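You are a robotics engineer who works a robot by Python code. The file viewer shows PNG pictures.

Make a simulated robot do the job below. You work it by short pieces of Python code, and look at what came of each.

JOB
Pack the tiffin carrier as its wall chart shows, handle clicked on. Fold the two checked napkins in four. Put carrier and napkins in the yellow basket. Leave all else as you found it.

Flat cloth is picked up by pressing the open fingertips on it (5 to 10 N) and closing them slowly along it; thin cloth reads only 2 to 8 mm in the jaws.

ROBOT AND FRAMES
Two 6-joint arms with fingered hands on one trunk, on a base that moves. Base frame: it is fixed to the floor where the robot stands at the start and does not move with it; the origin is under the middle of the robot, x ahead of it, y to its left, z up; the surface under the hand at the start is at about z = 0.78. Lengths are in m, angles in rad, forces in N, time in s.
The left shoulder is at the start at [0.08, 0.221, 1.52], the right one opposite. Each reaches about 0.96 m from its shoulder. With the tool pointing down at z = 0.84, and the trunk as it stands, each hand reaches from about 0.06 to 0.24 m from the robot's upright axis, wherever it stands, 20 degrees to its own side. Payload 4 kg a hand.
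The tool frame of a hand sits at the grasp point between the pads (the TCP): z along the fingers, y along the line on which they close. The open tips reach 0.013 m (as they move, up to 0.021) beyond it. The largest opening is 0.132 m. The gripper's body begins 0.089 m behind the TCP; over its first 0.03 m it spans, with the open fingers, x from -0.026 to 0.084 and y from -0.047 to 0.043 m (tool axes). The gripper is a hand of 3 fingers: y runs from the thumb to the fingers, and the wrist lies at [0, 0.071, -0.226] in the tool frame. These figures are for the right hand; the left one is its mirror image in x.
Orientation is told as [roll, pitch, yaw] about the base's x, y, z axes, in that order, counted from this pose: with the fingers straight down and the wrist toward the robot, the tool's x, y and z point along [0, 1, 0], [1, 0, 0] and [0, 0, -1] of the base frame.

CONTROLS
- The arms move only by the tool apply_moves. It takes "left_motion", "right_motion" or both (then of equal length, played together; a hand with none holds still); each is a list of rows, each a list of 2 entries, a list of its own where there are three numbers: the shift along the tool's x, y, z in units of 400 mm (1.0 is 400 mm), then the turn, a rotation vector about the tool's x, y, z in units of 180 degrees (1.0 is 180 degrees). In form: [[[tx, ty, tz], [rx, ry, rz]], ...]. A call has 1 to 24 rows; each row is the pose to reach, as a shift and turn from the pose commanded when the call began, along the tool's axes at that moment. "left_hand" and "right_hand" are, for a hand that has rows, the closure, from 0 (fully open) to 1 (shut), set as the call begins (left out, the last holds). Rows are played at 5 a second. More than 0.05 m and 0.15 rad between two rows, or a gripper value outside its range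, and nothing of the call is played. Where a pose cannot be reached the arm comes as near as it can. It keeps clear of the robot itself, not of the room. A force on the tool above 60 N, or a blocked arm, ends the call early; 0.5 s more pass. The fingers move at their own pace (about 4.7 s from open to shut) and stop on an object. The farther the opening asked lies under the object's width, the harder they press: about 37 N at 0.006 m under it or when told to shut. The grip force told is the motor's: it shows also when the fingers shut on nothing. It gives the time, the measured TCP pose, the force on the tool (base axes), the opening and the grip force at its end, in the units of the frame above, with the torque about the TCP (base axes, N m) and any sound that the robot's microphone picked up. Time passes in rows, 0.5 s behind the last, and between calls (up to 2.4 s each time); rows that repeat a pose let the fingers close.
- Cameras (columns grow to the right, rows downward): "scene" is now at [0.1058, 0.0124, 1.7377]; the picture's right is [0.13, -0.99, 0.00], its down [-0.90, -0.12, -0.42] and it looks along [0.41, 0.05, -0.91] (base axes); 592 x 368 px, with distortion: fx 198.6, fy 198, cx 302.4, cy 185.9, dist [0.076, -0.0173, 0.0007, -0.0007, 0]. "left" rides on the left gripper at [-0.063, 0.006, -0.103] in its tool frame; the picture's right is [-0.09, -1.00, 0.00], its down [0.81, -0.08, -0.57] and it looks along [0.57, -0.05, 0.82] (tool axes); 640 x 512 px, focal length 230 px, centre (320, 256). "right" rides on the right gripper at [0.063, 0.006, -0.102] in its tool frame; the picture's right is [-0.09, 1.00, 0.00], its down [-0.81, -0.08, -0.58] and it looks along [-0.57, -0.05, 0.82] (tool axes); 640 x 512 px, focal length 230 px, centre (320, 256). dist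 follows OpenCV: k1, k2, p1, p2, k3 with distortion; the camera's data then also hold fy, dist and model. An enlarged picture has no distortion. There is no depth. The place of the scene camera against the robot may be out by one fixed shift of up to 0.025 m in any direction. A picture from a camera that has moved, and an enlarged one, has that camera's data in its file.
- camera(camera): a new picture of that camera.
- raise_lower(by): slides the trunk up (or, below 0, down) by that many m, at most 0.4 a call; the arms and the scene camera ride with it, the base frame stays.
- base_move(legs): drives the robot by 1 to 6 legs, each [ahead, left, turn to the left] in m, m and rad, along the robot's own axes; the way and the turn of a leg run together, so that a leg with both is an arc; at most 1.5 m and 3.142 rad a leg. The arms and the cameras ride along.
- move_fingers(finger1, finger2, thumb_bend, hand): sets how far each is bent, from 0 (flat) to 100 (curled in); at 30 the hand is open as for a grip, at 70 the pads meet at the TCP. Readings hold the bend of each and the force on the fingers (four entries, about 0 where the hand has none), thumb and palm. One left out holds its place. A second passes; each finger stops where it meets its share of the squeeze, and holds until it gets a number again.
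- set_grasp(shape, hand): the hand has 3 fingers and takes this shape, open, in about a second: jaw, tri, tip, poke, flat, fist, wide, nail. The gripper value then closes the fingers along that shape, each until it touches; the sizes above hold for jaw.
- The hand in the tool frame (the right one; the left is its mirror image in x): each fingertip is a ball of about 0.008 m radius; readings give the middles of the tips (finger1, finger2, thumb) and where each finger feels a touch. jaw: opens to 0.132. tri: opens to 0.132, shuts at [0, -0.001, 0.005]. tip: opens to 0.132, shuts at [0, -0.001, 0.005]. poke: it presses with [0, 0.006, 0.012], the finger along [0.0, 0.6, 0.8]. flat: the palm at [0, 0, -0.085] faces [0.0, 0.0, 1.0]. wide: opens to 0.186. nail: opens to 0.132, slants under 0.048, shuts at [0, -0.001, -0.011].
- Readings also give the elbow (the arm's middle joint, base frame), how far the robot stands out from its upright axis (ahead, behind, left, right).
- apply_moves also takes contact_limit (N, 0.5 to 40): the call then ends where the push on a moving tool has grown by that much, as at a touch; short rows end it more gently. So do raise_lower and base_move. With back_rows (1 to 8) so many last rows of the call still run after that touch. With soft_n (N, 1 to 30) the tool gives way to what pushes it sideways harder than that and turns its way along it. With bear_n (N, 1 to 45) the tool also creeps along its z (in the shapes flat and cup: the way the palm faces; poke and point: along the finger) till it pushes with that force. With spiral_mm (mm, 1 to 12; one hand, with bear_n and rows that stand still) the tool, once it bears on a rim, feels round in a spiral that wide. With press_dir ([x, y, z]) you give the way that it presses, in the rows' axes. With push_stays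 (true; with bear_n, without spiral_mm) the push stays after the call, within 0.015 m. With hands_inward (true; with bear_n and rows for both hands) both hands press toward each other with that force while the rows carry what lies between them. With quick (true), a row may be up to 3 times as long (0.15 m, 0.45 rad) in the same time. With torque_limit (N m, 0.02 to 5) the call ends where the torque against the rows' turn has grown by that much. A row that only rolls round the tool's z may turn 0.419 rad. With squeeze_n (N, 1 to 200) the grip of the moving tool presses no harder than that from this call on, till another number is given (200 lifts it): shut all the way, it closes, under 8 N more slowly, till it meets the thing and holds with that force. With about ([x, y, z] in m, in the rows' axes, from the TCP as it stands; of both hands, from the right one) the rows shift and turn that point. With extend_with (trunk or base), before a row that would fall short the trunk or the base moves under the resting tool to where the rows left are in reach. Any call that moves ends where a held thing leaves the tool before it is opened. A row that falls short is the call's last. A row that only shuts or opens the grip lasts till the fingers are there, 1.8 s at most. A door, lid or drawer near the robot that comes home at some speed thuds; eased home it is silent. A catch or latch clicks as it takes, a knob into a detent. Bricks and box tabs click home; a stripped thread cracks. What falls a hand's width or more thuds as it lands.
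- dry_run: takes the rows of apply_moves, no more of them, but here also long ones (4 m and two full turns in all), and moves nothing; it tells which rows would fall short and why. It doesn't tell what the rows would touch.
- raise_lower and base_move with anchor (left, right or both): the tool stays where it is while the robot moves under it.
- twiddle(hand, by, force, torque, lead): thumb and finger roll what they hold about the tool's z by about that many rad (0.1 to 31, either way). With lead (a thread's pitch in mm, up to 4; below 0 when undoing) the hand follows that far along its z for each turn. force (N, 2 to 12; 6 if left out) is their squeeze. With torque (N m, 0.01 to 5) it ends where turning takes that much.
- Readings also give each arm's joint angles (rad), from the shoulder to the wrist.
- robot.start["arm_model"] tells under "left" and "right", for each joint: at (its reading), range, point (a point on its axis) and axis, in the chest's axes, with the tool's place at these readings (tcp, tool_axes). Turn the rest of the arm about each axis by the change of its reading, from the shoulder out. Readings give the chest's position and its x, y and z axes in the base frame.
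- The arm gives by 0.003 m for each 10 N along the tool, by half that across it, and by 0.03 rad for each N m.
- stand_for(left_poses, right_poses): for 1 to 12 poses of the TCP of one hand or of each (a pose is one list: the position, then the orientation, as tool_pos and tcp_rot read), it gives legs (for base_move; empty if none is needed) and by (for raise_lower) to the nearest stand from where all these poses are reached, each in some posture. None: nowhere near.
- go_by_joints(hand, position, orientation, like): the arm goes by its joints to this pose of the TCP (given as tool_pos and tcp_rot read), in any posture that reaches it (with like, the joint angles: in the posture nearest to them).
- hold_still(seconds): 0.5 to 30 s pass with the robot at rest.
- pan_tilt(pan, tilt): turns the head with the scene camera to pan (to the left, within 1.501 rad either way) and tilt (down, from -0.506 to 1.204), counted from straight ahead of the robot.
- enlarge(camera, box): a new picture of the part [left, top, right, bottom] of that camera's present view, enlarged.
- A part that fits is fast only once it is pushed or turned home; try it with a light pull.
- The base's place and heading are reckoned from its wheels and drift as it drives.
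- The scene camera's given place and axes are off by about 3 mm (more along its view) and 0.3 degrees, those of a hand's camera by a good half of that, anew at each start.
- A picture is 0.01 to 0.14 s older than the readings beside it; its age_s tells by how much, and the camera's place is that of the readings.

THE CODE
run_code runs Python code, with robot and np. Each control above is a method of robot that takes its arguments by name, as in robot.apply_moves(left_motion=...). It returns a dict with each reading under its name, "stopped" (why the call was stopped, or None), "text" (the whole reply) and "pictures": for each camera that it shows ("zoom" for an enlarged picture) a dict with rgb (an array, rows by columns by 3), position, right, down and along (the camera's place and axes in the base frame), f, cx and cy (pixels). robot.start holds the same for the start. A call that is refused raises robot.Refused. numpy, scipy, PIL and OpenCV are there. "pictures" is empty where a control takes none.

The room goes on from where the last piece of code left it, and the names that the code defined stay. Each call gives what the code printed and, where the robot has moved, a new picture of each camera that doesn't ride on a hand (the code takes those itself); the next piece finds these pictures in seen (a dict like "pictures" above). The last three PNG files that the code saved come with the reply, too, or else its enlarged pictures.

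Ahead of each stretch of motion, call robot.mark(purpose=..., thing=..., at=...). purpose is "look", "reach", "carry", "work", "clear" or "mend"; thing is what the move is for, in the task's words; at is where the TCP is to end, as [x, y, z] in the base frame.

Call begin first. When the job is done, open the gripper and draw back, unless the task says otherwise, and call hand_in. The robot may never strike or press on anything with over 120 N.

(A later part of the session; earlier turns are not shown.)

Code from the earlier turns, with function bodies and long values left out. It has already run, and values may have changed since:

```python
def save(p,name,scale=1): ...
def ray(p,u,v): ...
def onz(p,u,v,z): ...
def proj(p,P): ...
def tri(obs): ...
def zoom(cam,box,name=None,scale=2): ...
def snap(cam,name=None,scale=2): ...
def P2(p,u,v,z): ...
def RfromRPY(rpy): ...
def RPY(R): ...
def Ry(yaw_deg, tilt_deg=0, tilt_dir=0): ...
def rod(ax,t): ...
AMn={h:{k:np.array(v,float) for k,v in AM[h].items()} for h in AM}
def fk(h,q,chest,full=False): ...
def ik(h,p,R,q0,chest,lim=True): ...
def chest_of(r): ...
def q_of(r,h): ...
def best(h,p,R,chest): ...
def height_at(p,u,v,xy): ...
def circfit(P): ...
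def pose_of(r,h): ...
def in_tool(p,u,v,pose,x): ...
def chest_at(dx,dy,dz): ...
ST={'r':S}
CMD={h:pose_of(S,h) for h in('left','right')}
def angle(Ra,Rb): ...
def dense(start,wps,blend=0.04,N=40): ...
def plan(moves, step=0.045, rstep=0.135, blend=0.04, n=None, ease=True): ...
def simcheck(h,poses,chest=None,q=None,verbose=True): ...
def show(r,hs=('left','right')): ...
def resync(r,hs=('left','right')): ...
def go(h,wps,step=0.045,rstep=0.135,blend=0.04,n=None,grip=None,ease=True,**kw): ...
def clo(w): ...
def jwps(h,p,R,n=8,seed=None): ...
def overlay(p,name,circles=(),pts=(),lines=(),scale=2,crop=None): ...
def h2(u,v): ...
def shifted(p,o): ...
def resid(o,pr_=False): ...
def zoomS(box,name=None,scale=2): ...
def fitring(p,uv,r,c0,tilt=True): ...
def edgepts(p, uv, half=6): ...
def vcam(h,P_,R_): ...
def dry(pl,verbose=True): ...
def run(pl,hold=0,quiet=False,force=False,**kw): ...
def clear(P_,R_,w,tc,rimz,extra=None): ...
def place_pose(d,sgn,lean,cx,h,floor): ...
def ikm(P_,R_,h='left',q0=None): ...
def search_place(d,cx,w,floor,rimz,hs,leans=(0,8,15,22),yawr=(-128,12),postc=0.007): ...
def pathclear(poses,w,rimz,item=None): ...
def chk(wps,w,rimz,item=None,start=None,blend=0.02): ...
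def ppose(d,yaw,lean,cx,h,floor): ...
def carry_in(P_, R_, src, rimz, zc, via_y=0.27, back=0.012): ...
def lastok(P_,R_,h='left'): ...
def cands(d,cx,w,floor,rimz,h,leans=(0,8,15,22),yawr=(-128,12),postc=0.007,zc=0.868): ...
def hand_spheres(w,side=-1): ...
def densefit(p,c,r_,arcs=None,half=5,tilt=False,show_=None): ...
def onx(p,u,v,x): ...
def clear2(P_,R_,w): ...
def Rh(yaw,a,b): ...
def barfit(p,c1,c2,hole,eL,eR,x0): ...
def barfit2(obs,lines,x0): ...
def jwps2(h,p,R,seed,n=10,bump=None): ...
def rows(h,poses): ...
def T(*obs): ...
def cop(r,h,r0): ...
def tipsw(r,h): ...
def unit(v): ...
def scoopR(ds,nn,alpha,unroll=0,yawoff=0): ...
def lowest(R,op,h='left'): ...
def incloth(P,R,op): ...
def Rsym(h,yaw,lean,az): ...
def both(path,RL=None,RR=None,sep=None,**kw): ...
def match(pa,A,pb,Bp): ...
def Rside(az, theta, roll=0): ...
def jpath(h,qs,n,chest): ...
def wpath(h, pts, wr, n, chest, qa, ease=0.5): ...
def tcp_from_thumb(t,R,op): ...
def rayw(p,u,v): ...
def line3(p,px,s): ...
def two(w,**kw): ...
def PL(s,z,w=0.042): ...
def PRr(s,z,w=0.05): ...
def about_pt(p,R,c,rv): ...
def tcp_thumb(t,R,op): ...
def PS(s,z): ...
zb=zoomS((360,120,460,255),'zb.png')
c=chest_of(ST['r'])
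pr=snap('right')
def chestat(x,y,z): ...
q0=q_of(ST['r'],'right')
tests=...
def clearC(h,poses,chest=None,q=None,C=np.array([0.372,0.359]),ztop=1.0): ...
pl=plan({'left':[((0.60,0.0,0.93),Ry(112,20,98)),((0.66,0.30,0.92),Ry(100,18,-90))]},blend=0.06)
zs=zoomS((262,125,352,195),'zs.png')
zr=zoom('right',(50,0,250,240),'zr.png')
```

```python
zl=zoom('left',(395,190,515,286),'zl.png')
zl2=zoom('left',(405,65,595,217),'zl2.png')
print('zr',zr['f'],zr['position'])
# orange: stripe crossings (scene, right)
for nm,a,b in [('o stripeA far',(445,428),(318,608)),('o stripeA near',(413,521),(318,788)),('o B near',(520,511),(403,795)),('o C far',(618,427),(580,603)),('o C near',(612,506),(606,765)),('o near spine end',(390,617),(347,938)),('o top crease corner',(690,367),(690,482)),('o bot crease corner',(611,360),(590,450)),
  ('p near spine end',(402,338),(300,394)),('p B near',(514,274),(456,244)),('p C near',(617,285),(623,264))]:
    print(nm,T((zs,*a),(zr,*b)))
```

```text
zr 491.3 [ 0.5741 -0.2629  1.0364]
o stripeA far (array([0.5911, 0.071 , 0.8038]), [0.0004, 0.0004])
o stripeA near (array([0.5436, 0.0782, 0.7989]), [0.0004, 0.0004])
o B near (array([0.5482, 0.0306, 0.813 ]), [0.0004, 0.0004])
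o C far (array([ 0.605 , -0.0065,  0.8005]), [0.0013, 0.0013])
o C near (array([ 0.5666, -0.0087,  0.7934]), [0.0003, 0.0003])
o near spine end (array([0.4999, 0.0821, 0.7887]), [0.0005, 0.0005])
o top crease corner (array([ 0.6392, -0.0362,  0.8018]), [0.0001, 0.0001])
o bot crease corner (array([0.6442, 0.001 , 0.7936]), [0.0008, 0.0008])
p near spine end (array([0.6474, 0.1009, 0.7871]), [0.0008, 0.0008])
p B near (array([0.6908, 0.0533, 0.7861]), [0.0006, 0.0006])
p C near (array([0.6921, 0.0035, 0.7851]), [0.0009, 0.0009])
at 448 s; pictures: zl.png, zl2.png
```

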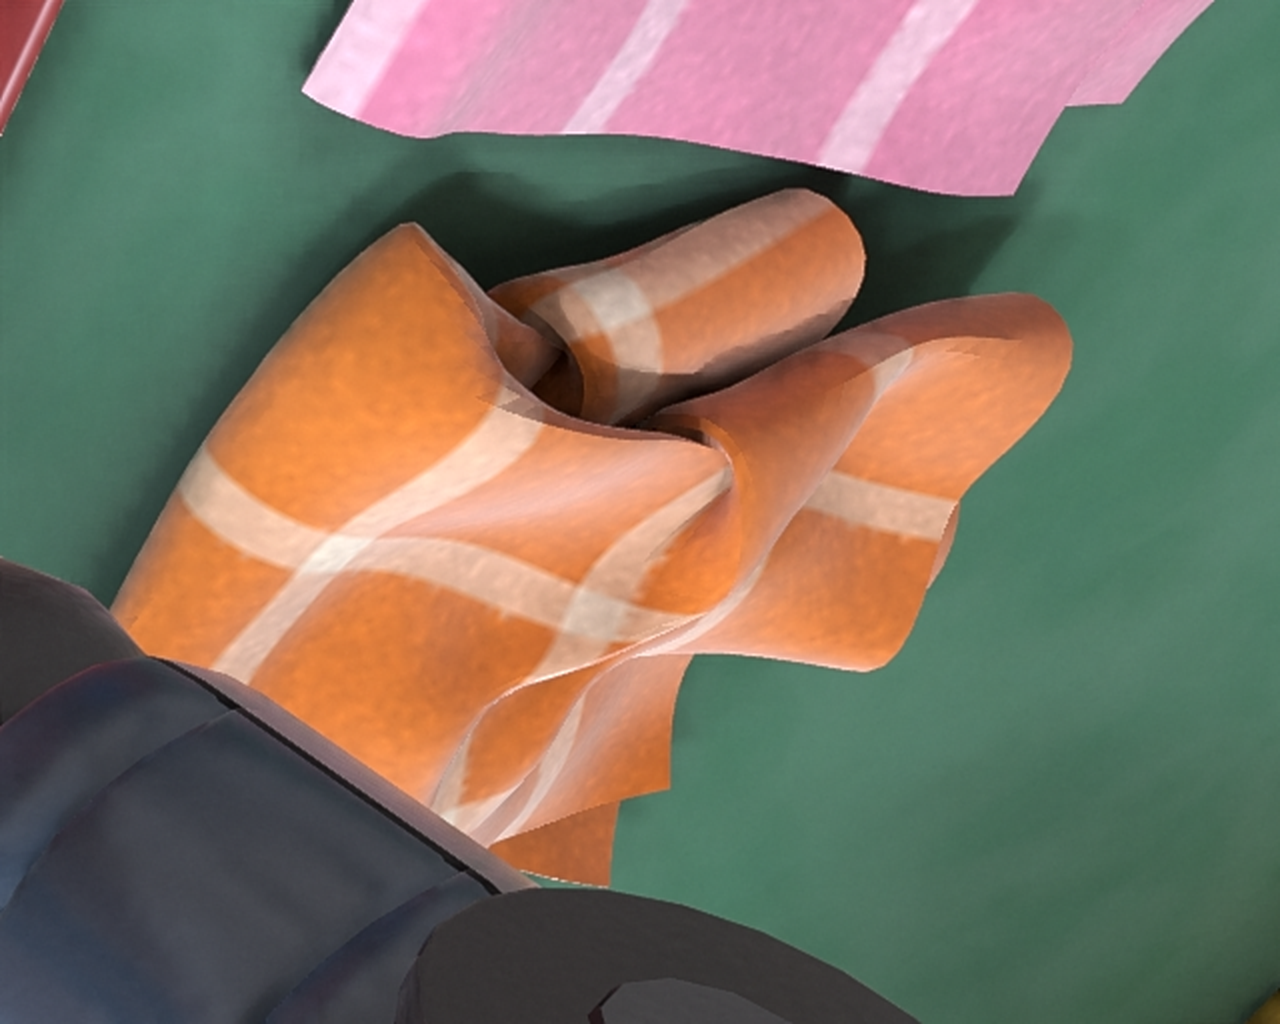

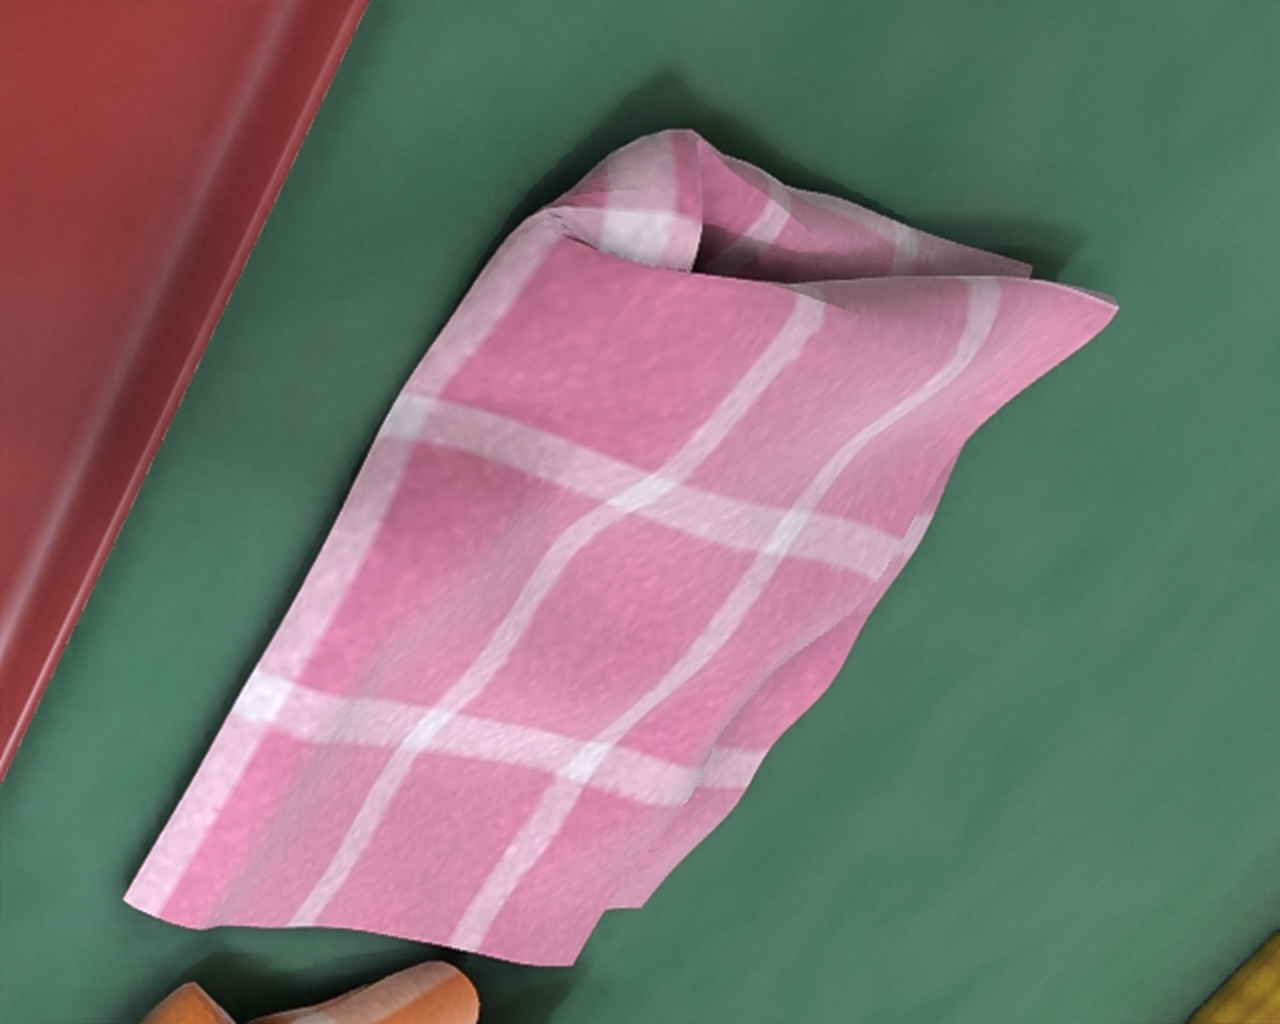

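```python
print('o A far',T((zl,335,553),(zr,318,608),(zs,445,428)))
print('o centre',T((zl,412,225),(zr,310,448),(zs,441,356)))
print('o A crease end',T((zl,525,400),(zr,285,490),(zs,456,367)))
print('o B far',T((zl,600,612),(zs,523,443)))
for z in (0.783,0.787,0.791): print(z,'o spine silhouette left cam',[P2(zl,u,v,z).round(4) for u,v in [(195,475),(120,600),(290,330)]])
for z in (0.787,0.791,0.795): print(z,'o spine silhouette scene',[P2(zs,u,v,z).round(4) for u,v in [(409,427),(392,521),(399,470),(421,380)]])
print('p spine near',T((zl2,262,697),(zs,424,261)),'far',T((zl2,408,415),(zs,437,192)))
print('p near end',T((zl2,125,898),(zs,402,338)),'far end',T((zl2,690,132),(zs,470,109)),T((zl2,555,213),(zs,456,127)))
print('p B',T((zl2,425,728),(zs,514,274)),T((zl2,643,492),(zs,528,183)),'C',T((zl2,585,760),(zs,617,285)),T((zl2,785,530),(zs,628,194)),'corner',T((zl2,1118,307),(zs,706,120)))
for z in (0.783,0.787,0.791): print(z,'p spine silhouette left cam',[P2(zl2,u,v,z).round(4) for u,v in [(245,690),(330,520),(392,408),(480,270)]])
for z in (0.787,0.791,0.795): print(z,'p spine silhouette scene',[P2(zs,u,v,z).round(4) for u,v in [(416,261),(424,225),(432,192),(442,150)]])
print(zl['position'],zs['position'])
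```

```text
o A far (array([0.5918, 0.0718, 0.8023]), [0.0008, 0.001, 0.0008])
o centre (array([0.6343, 0.0822, 0.795 ]), [0.0027, 0.0033, 0.0025])
o A crease end (array([0.6198, 0.0696, 0.8112]), [0.0028, 0.0022, 0.0008])
o B far (array([0.5885, 0.0318, 0.8097]), [0.0044, 0.0044])
0.783 o spine silhouette left cam [array([0.5919, 0.0825, 0.783 ]), array([0.5703, 0.0828, 0.783 ]), array([0.6153, 0.0808, 0.783 ])]
0.787 o spine silhouette left cam [array([0.5941, 0.0871, 0.787 ]), array([0.5728, 0.0874, 0.787 ]), array([0.6171, 0.0854, 0.787 ])]
0.791 o spine silhouette left cam [array([0.5963, 0.0917, 0.791 ]), array([0.5754, 0.092 , 0.791 ]), array([0.6189, 0.09  , 0.791 ])]
0.787 o spine silhouette scene [array([0.5988, 0.0897, 0.787 ]), array([0.549 , 0.0895, 0.787 ]), array([0.5756, 0.0906, 0.787 ]), array([0.6247, 0.0881, 0.787 ])]
0.791 o spine silhouette scene [array([0.5965, 0.089 , 0.791 ]), array([0.5469, 0.0889, 0.791 ]), array([0.5734, 0.09  , 0.791 ]), array([0.6223, 0.0875, 0.791 ])]
0.795 o spine silhouette scene [array([0.5942, 0.0884, 0.795 ]), array([0.5448, 0.0883, 0.795 ]), array([0.5712, 0.0894, 0.795 ]), array([0.6199, 0.0869, 0.795 ])]
p spine near (array([0.69  , 0.0978, 0.7866]), [0.0014, 0.0014]) far (array([0.7353, 0.0978, 0.7828]), [0.0001, 0.0001])
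p near end (array([0.6482, 0.1014, 0.7838]), [0.0004, 0.0004]) far end (array([0.7784, 0.0874, 0.7945]), [0.0003, 0.0003]) (array([0.7675, 0.0944, 0.7885]), [0.0033, 0.0033])
p B (array([0.6909, 0.0534, 0.7846]), [0.0002, 0.0002]) (array([0.7363, 0.0527, 0.7962]), [0.0003, 0.0003]) C (array([0.6925, 0.0034, 0.7831]), [0.0, 0.0]) (array([0.7396, 0.0042, 0.7909]), [0.0007, 0.0007]) corner (array([ 0.7851, -0.0292,  0.7965]), [0.0005, 0.0005])
0.783 p spine silhouette left cam [array([0.6889, 0.0999, 0.783 ]), array([0.7178, 0.1021, 0.783 ]), array([0.7353, 0.1021, 0.783 ]), array([0.7558, 0.0999, 0.783 ])]
0.787 p spine silhouette left cam [array([0.6895, 0.1042, 0.787 ]), array([0.7178, 0.1063, 0.787 ]), array([0.735 , 0.1063, 0.787 ]), array([0.7552, 0.1041, 0.787 ])]
0.791 p spine silhouette left cam [array([0.69  , 0.1085, 0.791 ]), array([0.7178, 0.1105, 0.791 ]), array([0.7347, 0.1106, 0.791 ]), array([0.7545, 0.1084, 0.791 ])]
0.787 p spine silhouette scene [array([0.6907, 0.1009, 0.787 ]), array([0.712 , 0.1004, 0.787 ]), array([0.7319, 0.0995, 0.787 ]), array([0.7577, 0.0985, 0.787 ])]
0.791 p spine silhouette scene [array([0.688 , 0.1003, 0.791 ]), array([0.7092, 0.0997, 0.791 ]), array([0.729 , 0.0989, 0.791 ]), array([0.7547, 0.0979, 0.791 ])]
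0.795 p spine silhouette scene [array([0.6852, 0.0996, 0.795 ]), array([0.7063, 0.0991, 0.795 ]), array([0.7261, 0.0982, 0.795 ]), array([0.7516, 0.0972, 0.795 ])]
[0.7192 0.3468 1.0139] [ 0.1054 -0.0387  1.6384]
at 448 s; pictures: none, as the robot has not moved
```

```python
Ro=Ry(-90,12,-90);op=0.038
print(Ro.round(2))
th=np.array([0.583,0.105,0.7885])
p0=tcp_thumb(th,Ro,op);print(p0,p0+Ro@[0,op/2+0.0085,0.005],lowest(Ro,op,'right'))
pa=p0+[0,0,0.035]
pl=plan({'right':[((0.583,0.05,0.895),Ry(-88,12,-80)),(pa,Ro)]},blend=0.06)
simcheck('right',pl['right']+[(p0,Ro)]);print(dry(pl))
robot.mark(purpose='reach',thing='orange napkin',at=list(p0.round(3)))
r=run(pl,right_hand=clo(op))
print([t.round(4) for t in tipsw(r,'right')])
pR=snap('right','r.png');zl=zoom('left',(385,160,535,280),'zl.png');zr=zoom('right',(220,90,420,270),'zr.png')
```

```text
[[ 1.    0.    0.  ]
 [ 0.   -0.98 -0.21]
 [-0.    0.21 -0.98]]
[0.583  0.079  0.7982] [0.583  0.051  0.7991] {'tip': np.float64(-0.0087), 'dip': np.float64(0.0094), 'pip': np.float64(0.035), 'thumb': np.float64(-0.0191), 'tdip': np.float64(-0.0064), 'tpip': np.float64(0.0121), 'cam': np.float64(0.0829)}
right rows 10 err 0.0005 margin 0.18 jump 0.45 q [-0.56  0.88  0.21  0.53 -0.89  1.83] worst [0.58 0.08 0.8 ] [-0.56  0.88  0.21  0.53 -0.89  1.83]
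True
right pos [0.5837 0.078  0.8336] rot [  0.1 -11.8 -90.4] F [-0.4, 0.6, 0.0] T [-0.09, -0.05, 0.03] open 0.0382 grip 0.0 ff [0.1, 0.0, 0.0, 0.0, 0.0, 0.0] err [ 0.0007 -0.001   0.0004] 0.008
t 451.6 stopped None ["right joints allow a turn about the tool's z of: [0.698, -0.349]"] chest z 1.4322
[array([0.5946, 0.0507, 0.8339]), array([0.5713, 0.0509, 0.8335]), array([0.584 , 0.1051, 0.8241])]
at 452 s; pictures: scene, r.png, zl.png, zr.png
```

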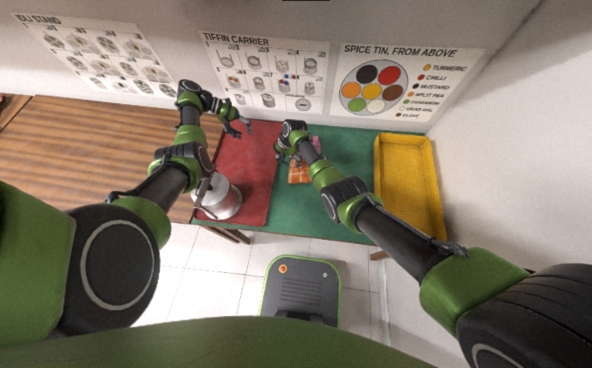

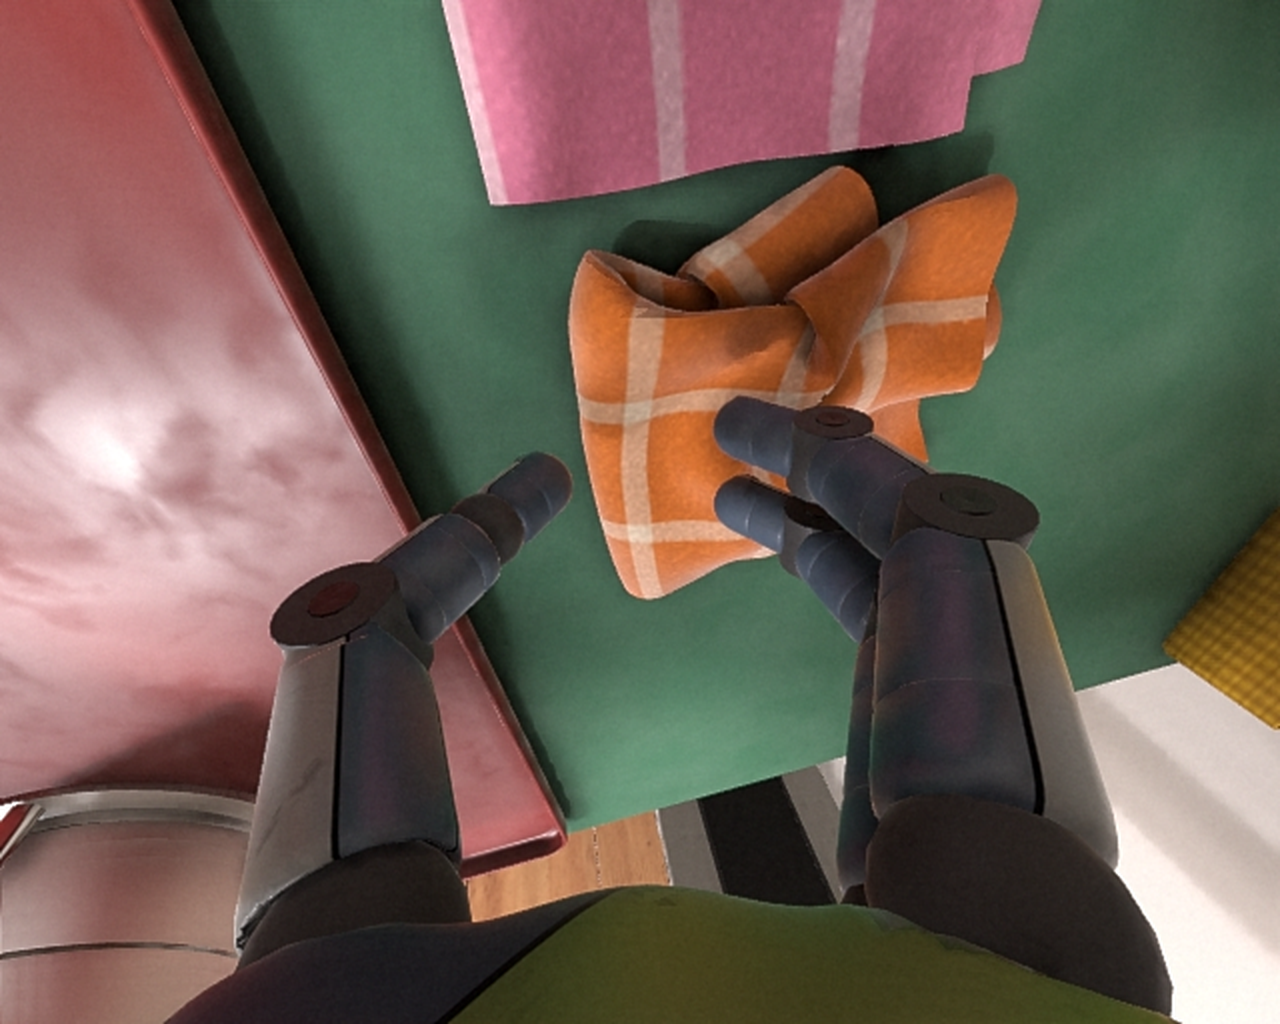

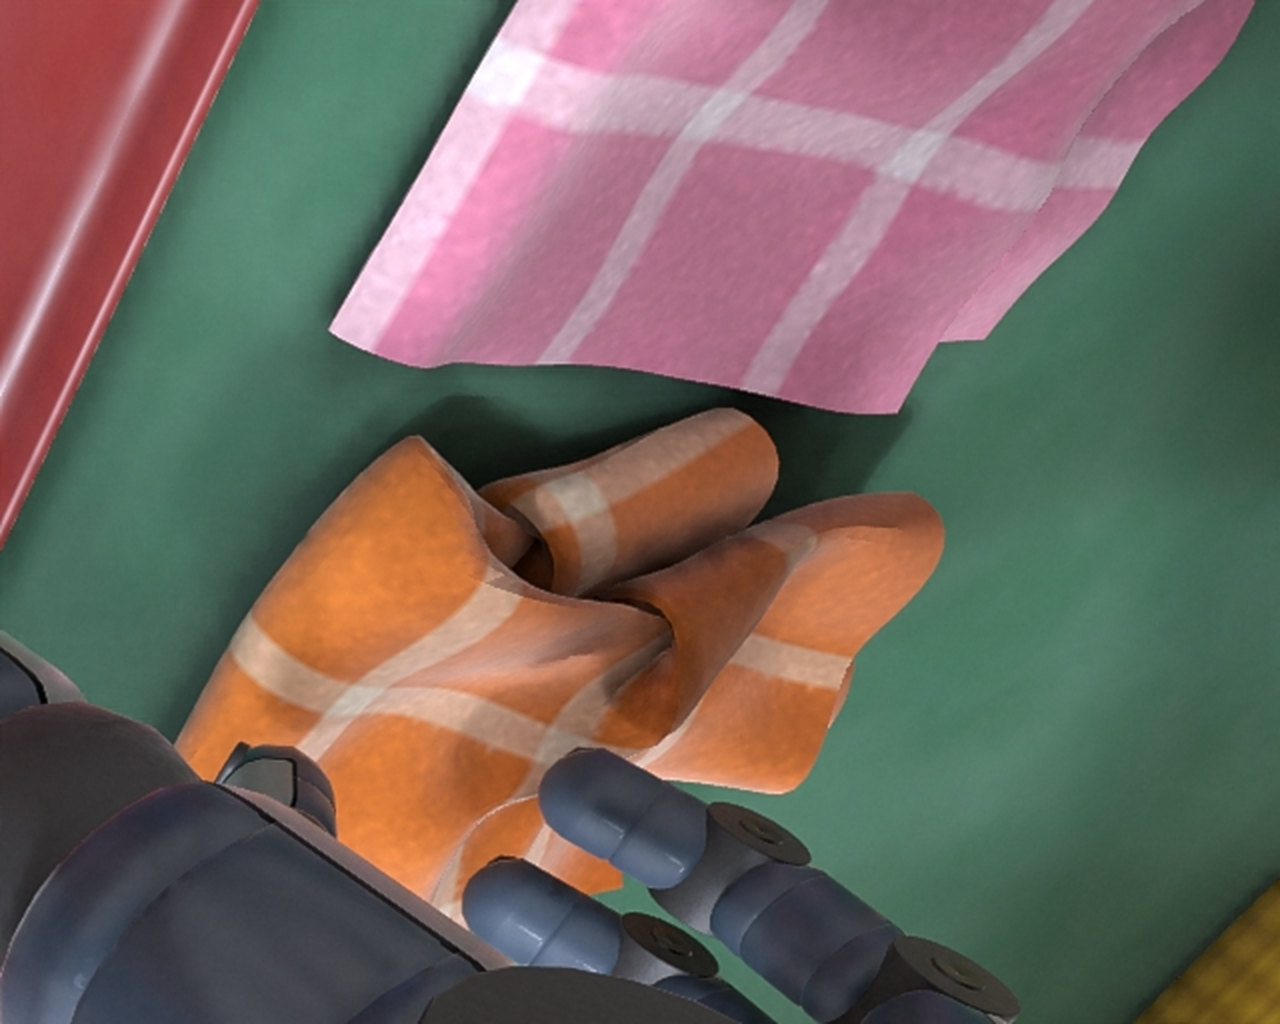

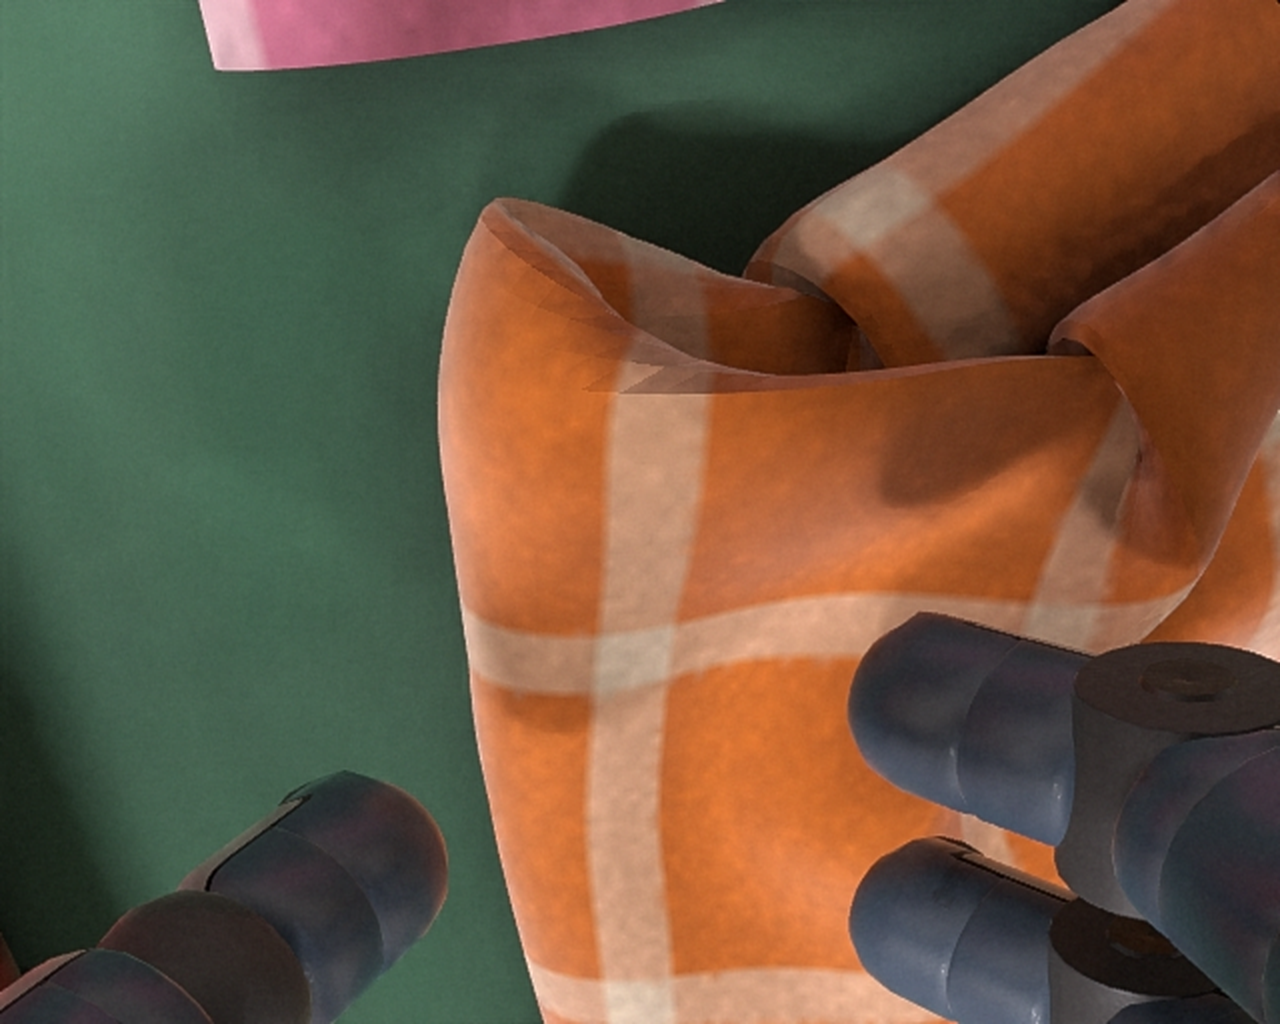

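```python
r=go('right',[(p0+[0,0,-0.002],Ro)],step=0.006,ease=False,contact_limit=3)
print([t.round(4) for t in tipsw(r,'right')])
zl=zoom('left',(385,160,535,280),'zl.png');zr=zoom('right',(220,90,440,290),'zr.png')
```

```text
right pos [0.5855 0.0792 0.8   ] rot [  0.  -11.6 -90.3] F [-1.7, 0.2, 2.6] T [0.05, -0.07, 0.06] open 0.0382 grip 0.1 ff [0.0, 0.0, 0.0, 0.0, 2.0, 0.0] err [0.0025 0.0002 0.0038] 0.009
t 453.9 stopped stopped in row 7 (right hand): the force on the tool changed by as much as was asked; the commanded pose now lies on the row's line, as far along as the tool got ["right joints allow a turn about the tool's z of: [0.698, 0.0]", "stopped in row 7 (right hand): the force on the tool changed by as much as was asked; the commanded pose now lies on the row's line, as far along as the tool got"] chest z 1.4298
[array([0.5965, 0.0519, 0.8002]), array([0.5732, 0.0521, 0.7999]), array([0.5857, 0.1064, 0.7906])]
at 454 s; pictures: scene, zl.png, zr.png
```

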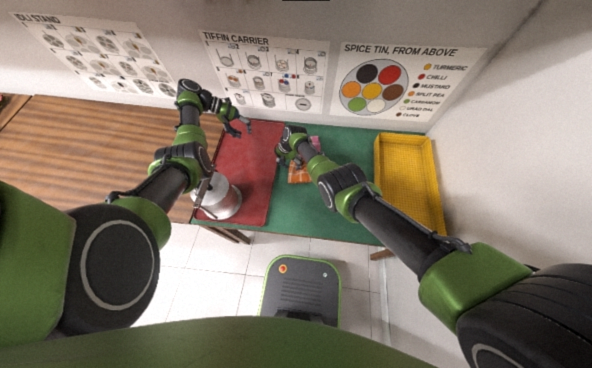

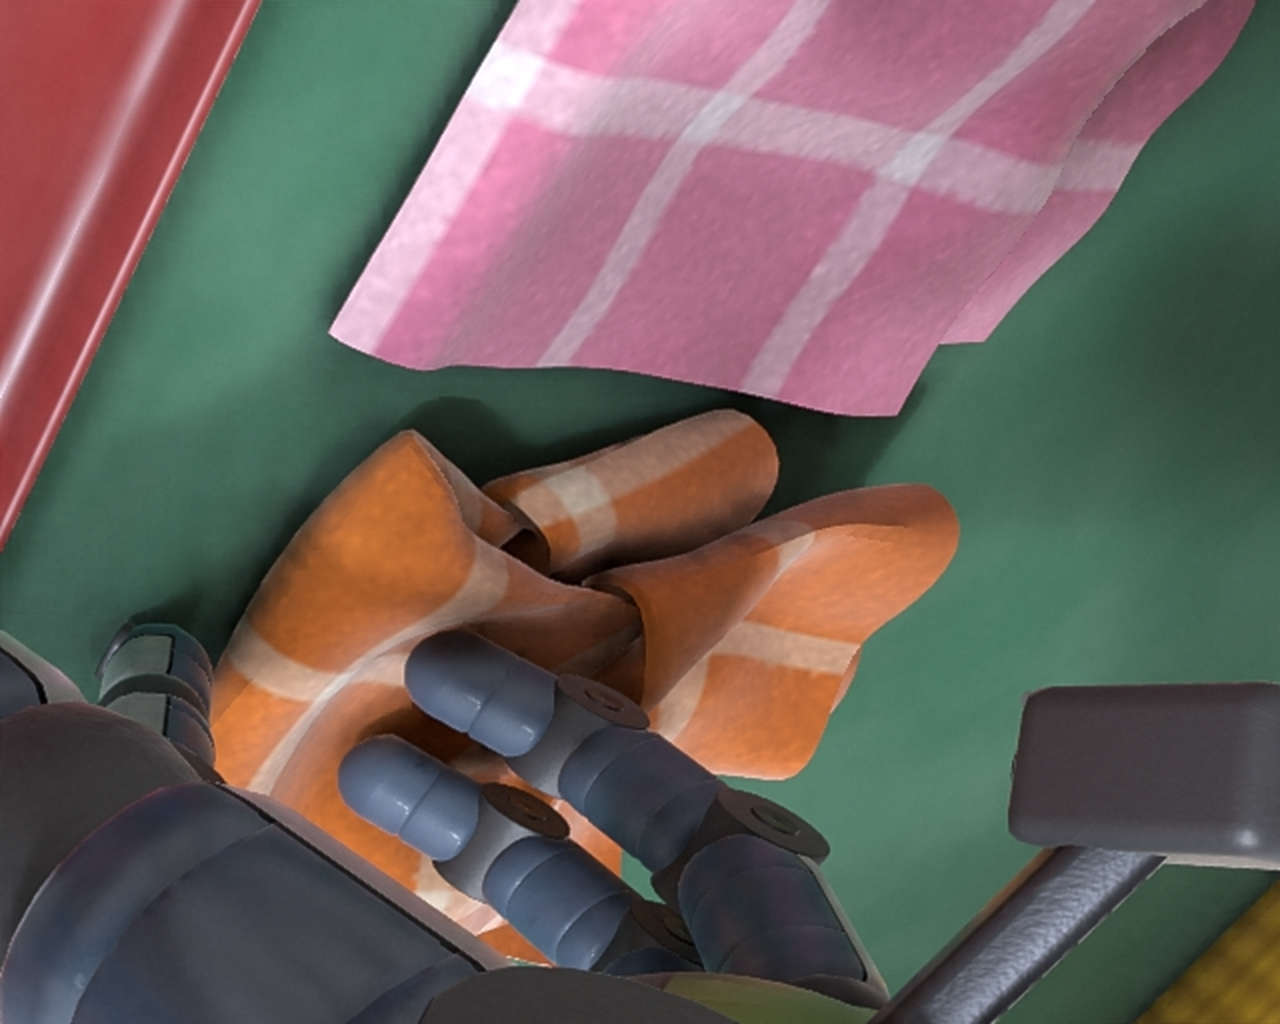

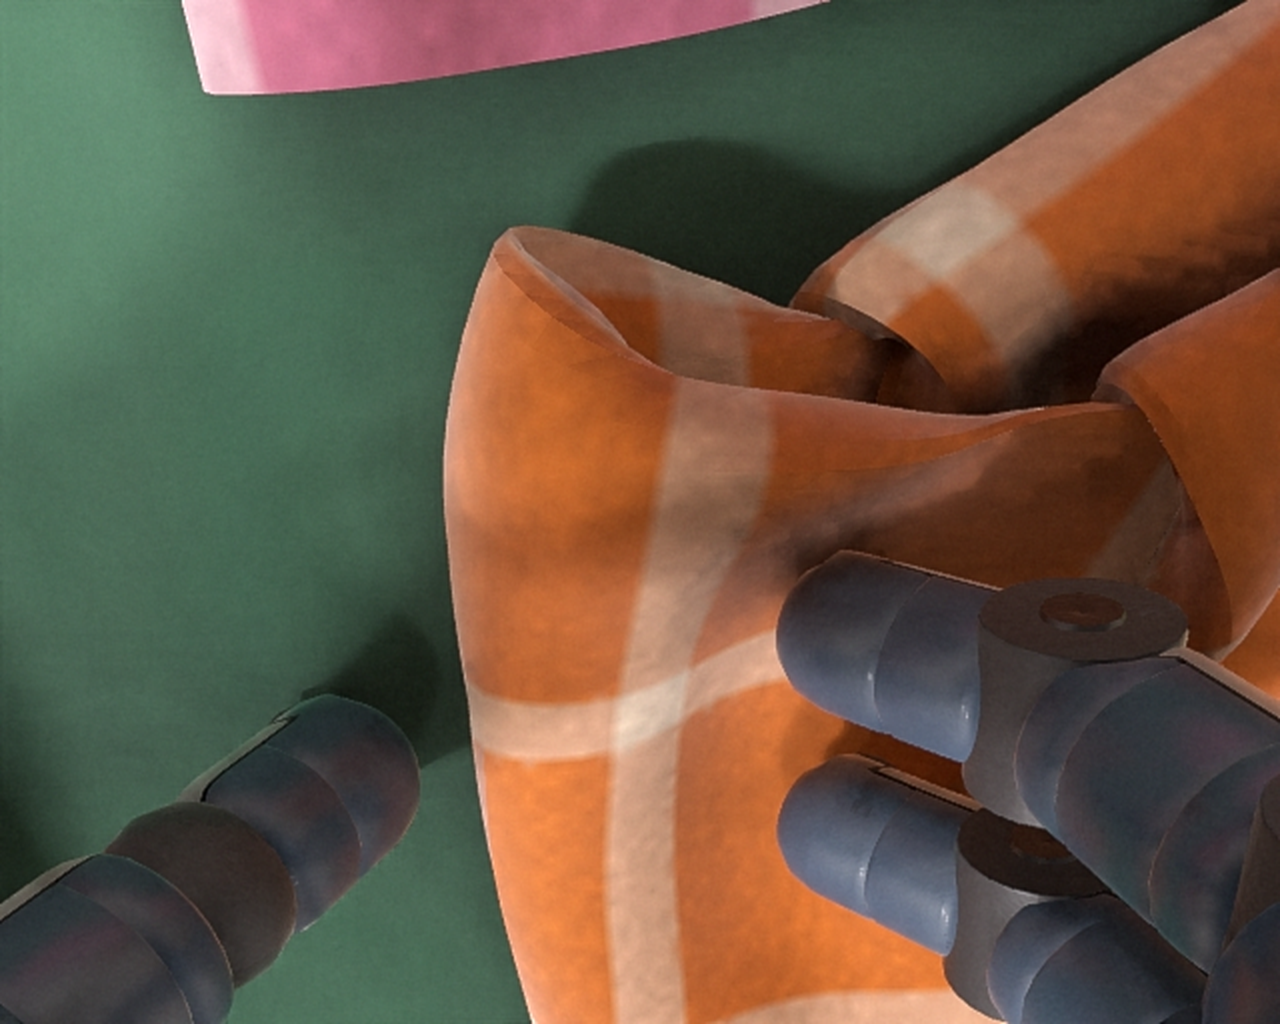

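```python
robot.mark(purpose='reach',thing='orange napkin',at=[0.585,0.067,0.795])
rowsL=[]
for t in np.linspace(0,1,5)[1:]:
    o=0.038-0.022*t
    rowsL.append((tcp_thumb([0.5857,0.1064-0.022*t,0.7907],Ro,o),Ro))
r=run({'right':rowsL},right_hand=clo(0.016),squeeze_n=20)
print([t.round(4) for t in tipsw(r,'right')])
zl=zoom('left',(385,160,535,280),'zl.png');zr=zoom('right',(220,90,440,290),'zr.png')
```

```text
right pos [0.5849 0.069  0.799 ] rot [  0.1 -12.2 -89.8] F [-0.9, 0.5, 1.8] T [-0.08, -0.06, 0.03] open 0.0109 grip 4.3 ff [0.0, 0.0, 0.0, 0.0, 0.0, 0.1] err [-0.0008 -0.0001  0.0009] 0.006
t 455.4 stopped None ["right joints allow a turn about the tool's z of: [0.698, -0.175]"] chest z 1.4299
[array([0.5969, 0.0595, 0.7985]), array([0.5732, 0.0595, 0.7978]), array([0.5846, 0.0743, 0.7978])]
at 456 s; pictures: scene, zl.png, zr.png
```

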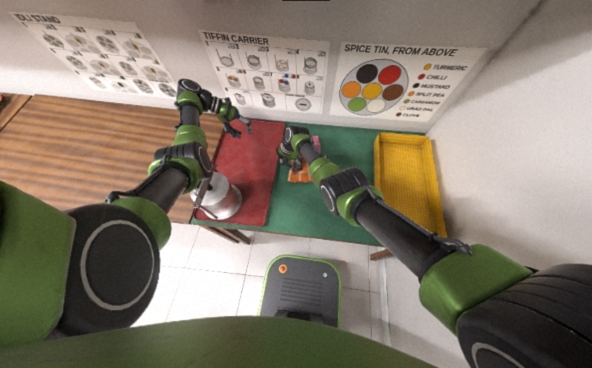

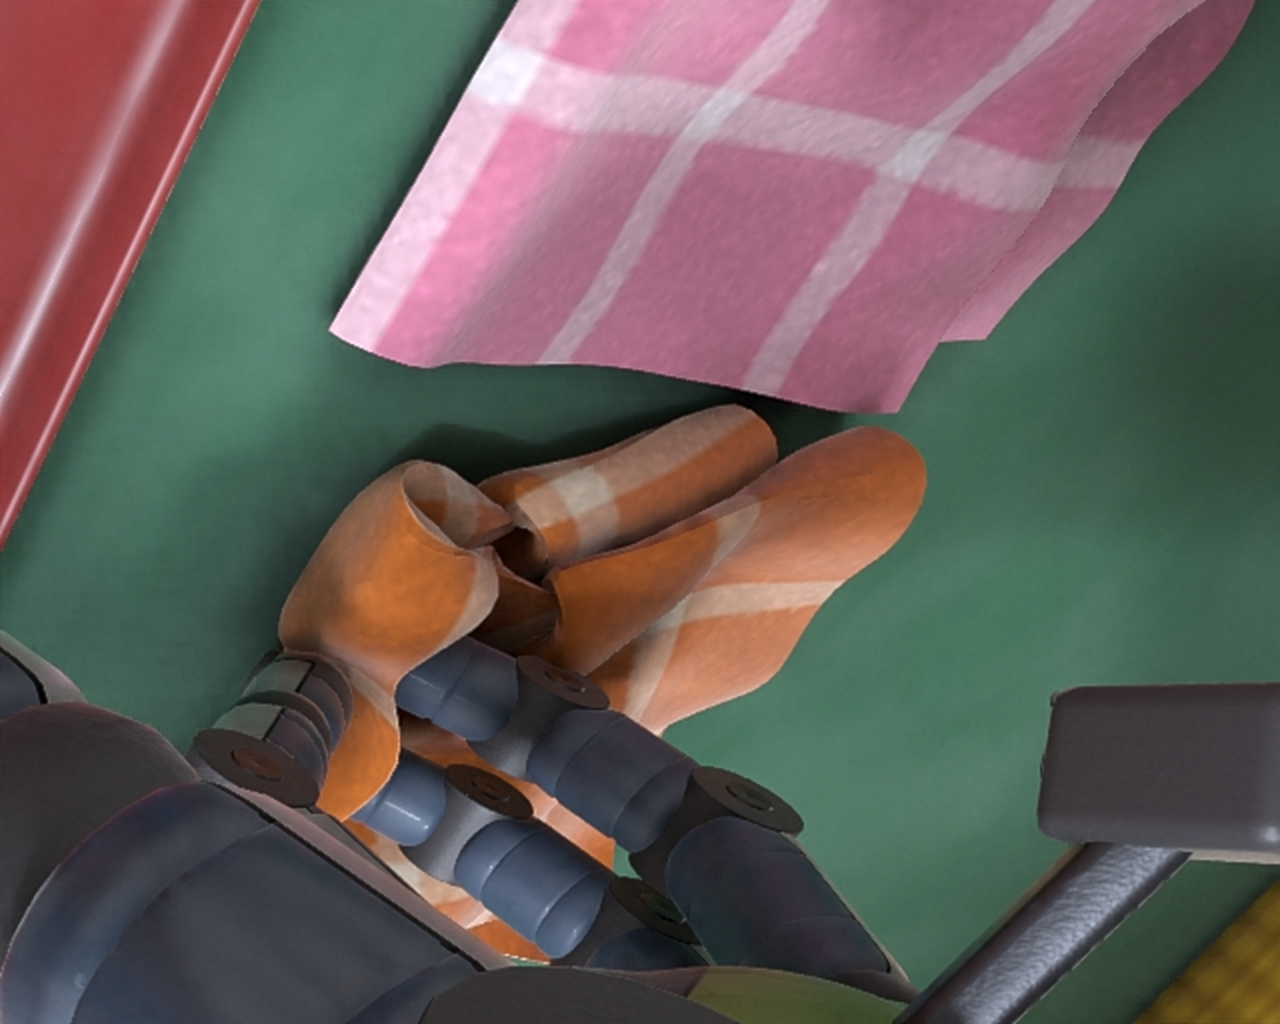

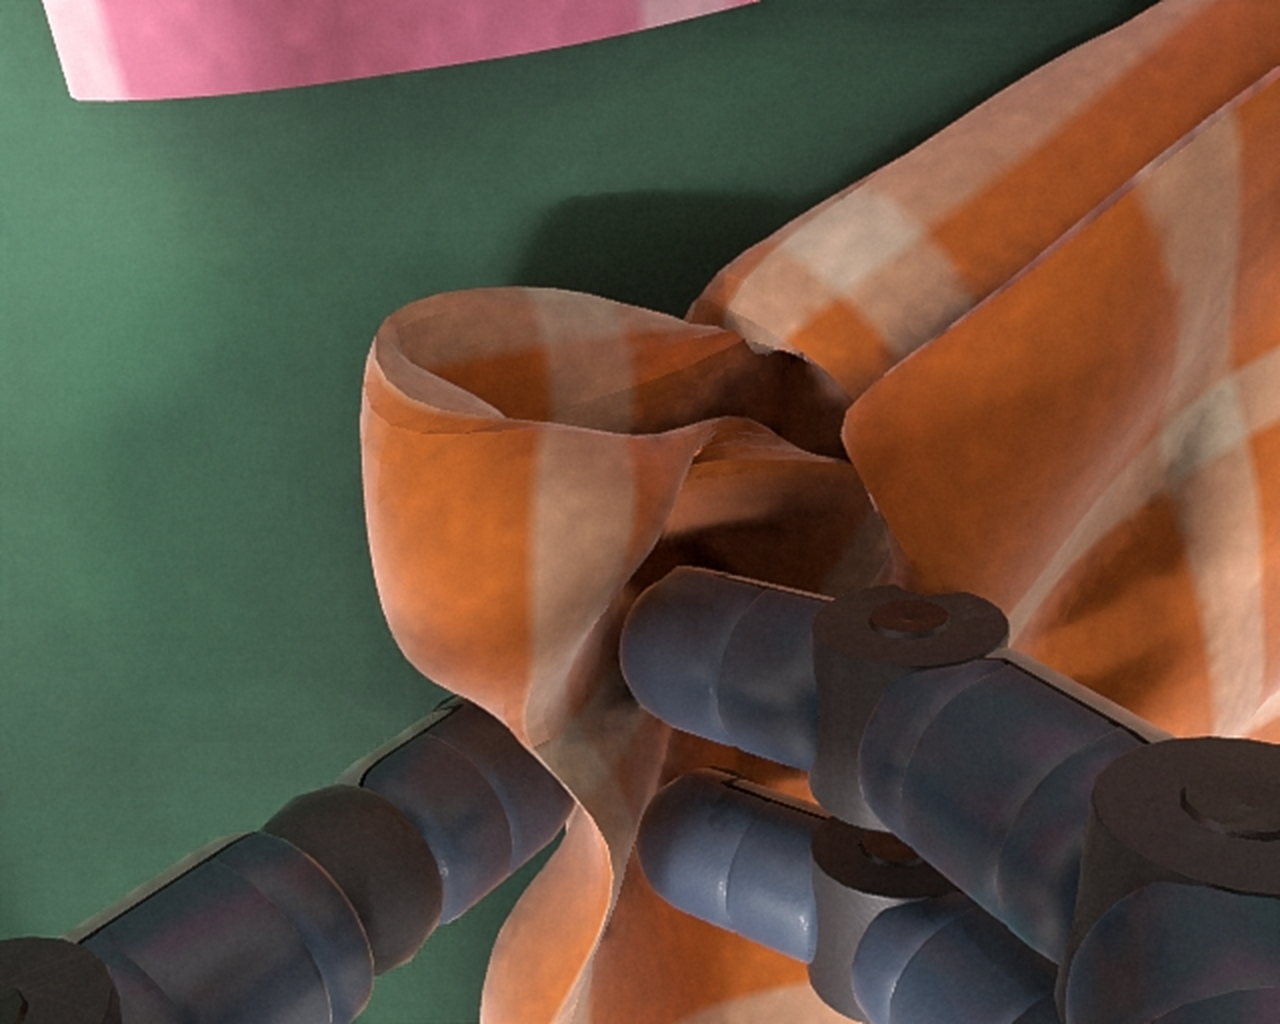

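```python
p,R=CMD['right']
r=run({'right':[(p,R)]*2},right_hand=1.0,squeeze_n=20)
robot.mark(purpose='carry',thing='orange napkin',at=[0.585,0.03,0.875])
r=go('right',[(p+[0,-0.004,0.03],Ro),((0.585,0.035,0.875),Ro)],step=0.014,blend=0.02)
print([t.round(4) for t in tipsw(r,'right')])
zl=zoom('left',(385,170,585,330),'zl.png');pR=snap('right','r.png');zs=zoomS((262,125,352,195),'zs.png')
```

```text
right pos [0.5849 0.0687 0.7983] rot [  0.1 -12.2 -89.8] F [-0.7, 0.3, 0.6] T [-0.08, -0.05, 0.04] open 0.007 grip 19.8 ff [0.0, 0.0, 0.0, 0.0, 0.0, 0.0] err [-0.0008 -0.0004  0.0002] 0.006
t 456.9 stopped None ["right joints allow a turn about the tool's z of: [0.698, -0.175]"] chest z 1.4298
right pos [0.5834 0.0348 0.8757] rot [  0.1 -12.1 -89.8] F [-0.4, 0.3, -0.5] T [-0.03, -0.04, -0.02] open 0.0068 grip 19.8 ff [0.0, 0.0, 0.0, 0.0, 0.0, 0.0] err [-0.0016 -0.0002  0.0007] 0.005
t 458.9 stopped None ["right joints allow a turn about the tool's z of: [0.873, -0.873]"] chest z 1.4298
[array([0.5951, 0.0274, 0.8745]), array([0.5711, 0.0258, 0.8731]), array([0.5841, 0.0412, 0.8739])]
at 459 s; pictures: scene, zl.png, r.png, zs.png
```

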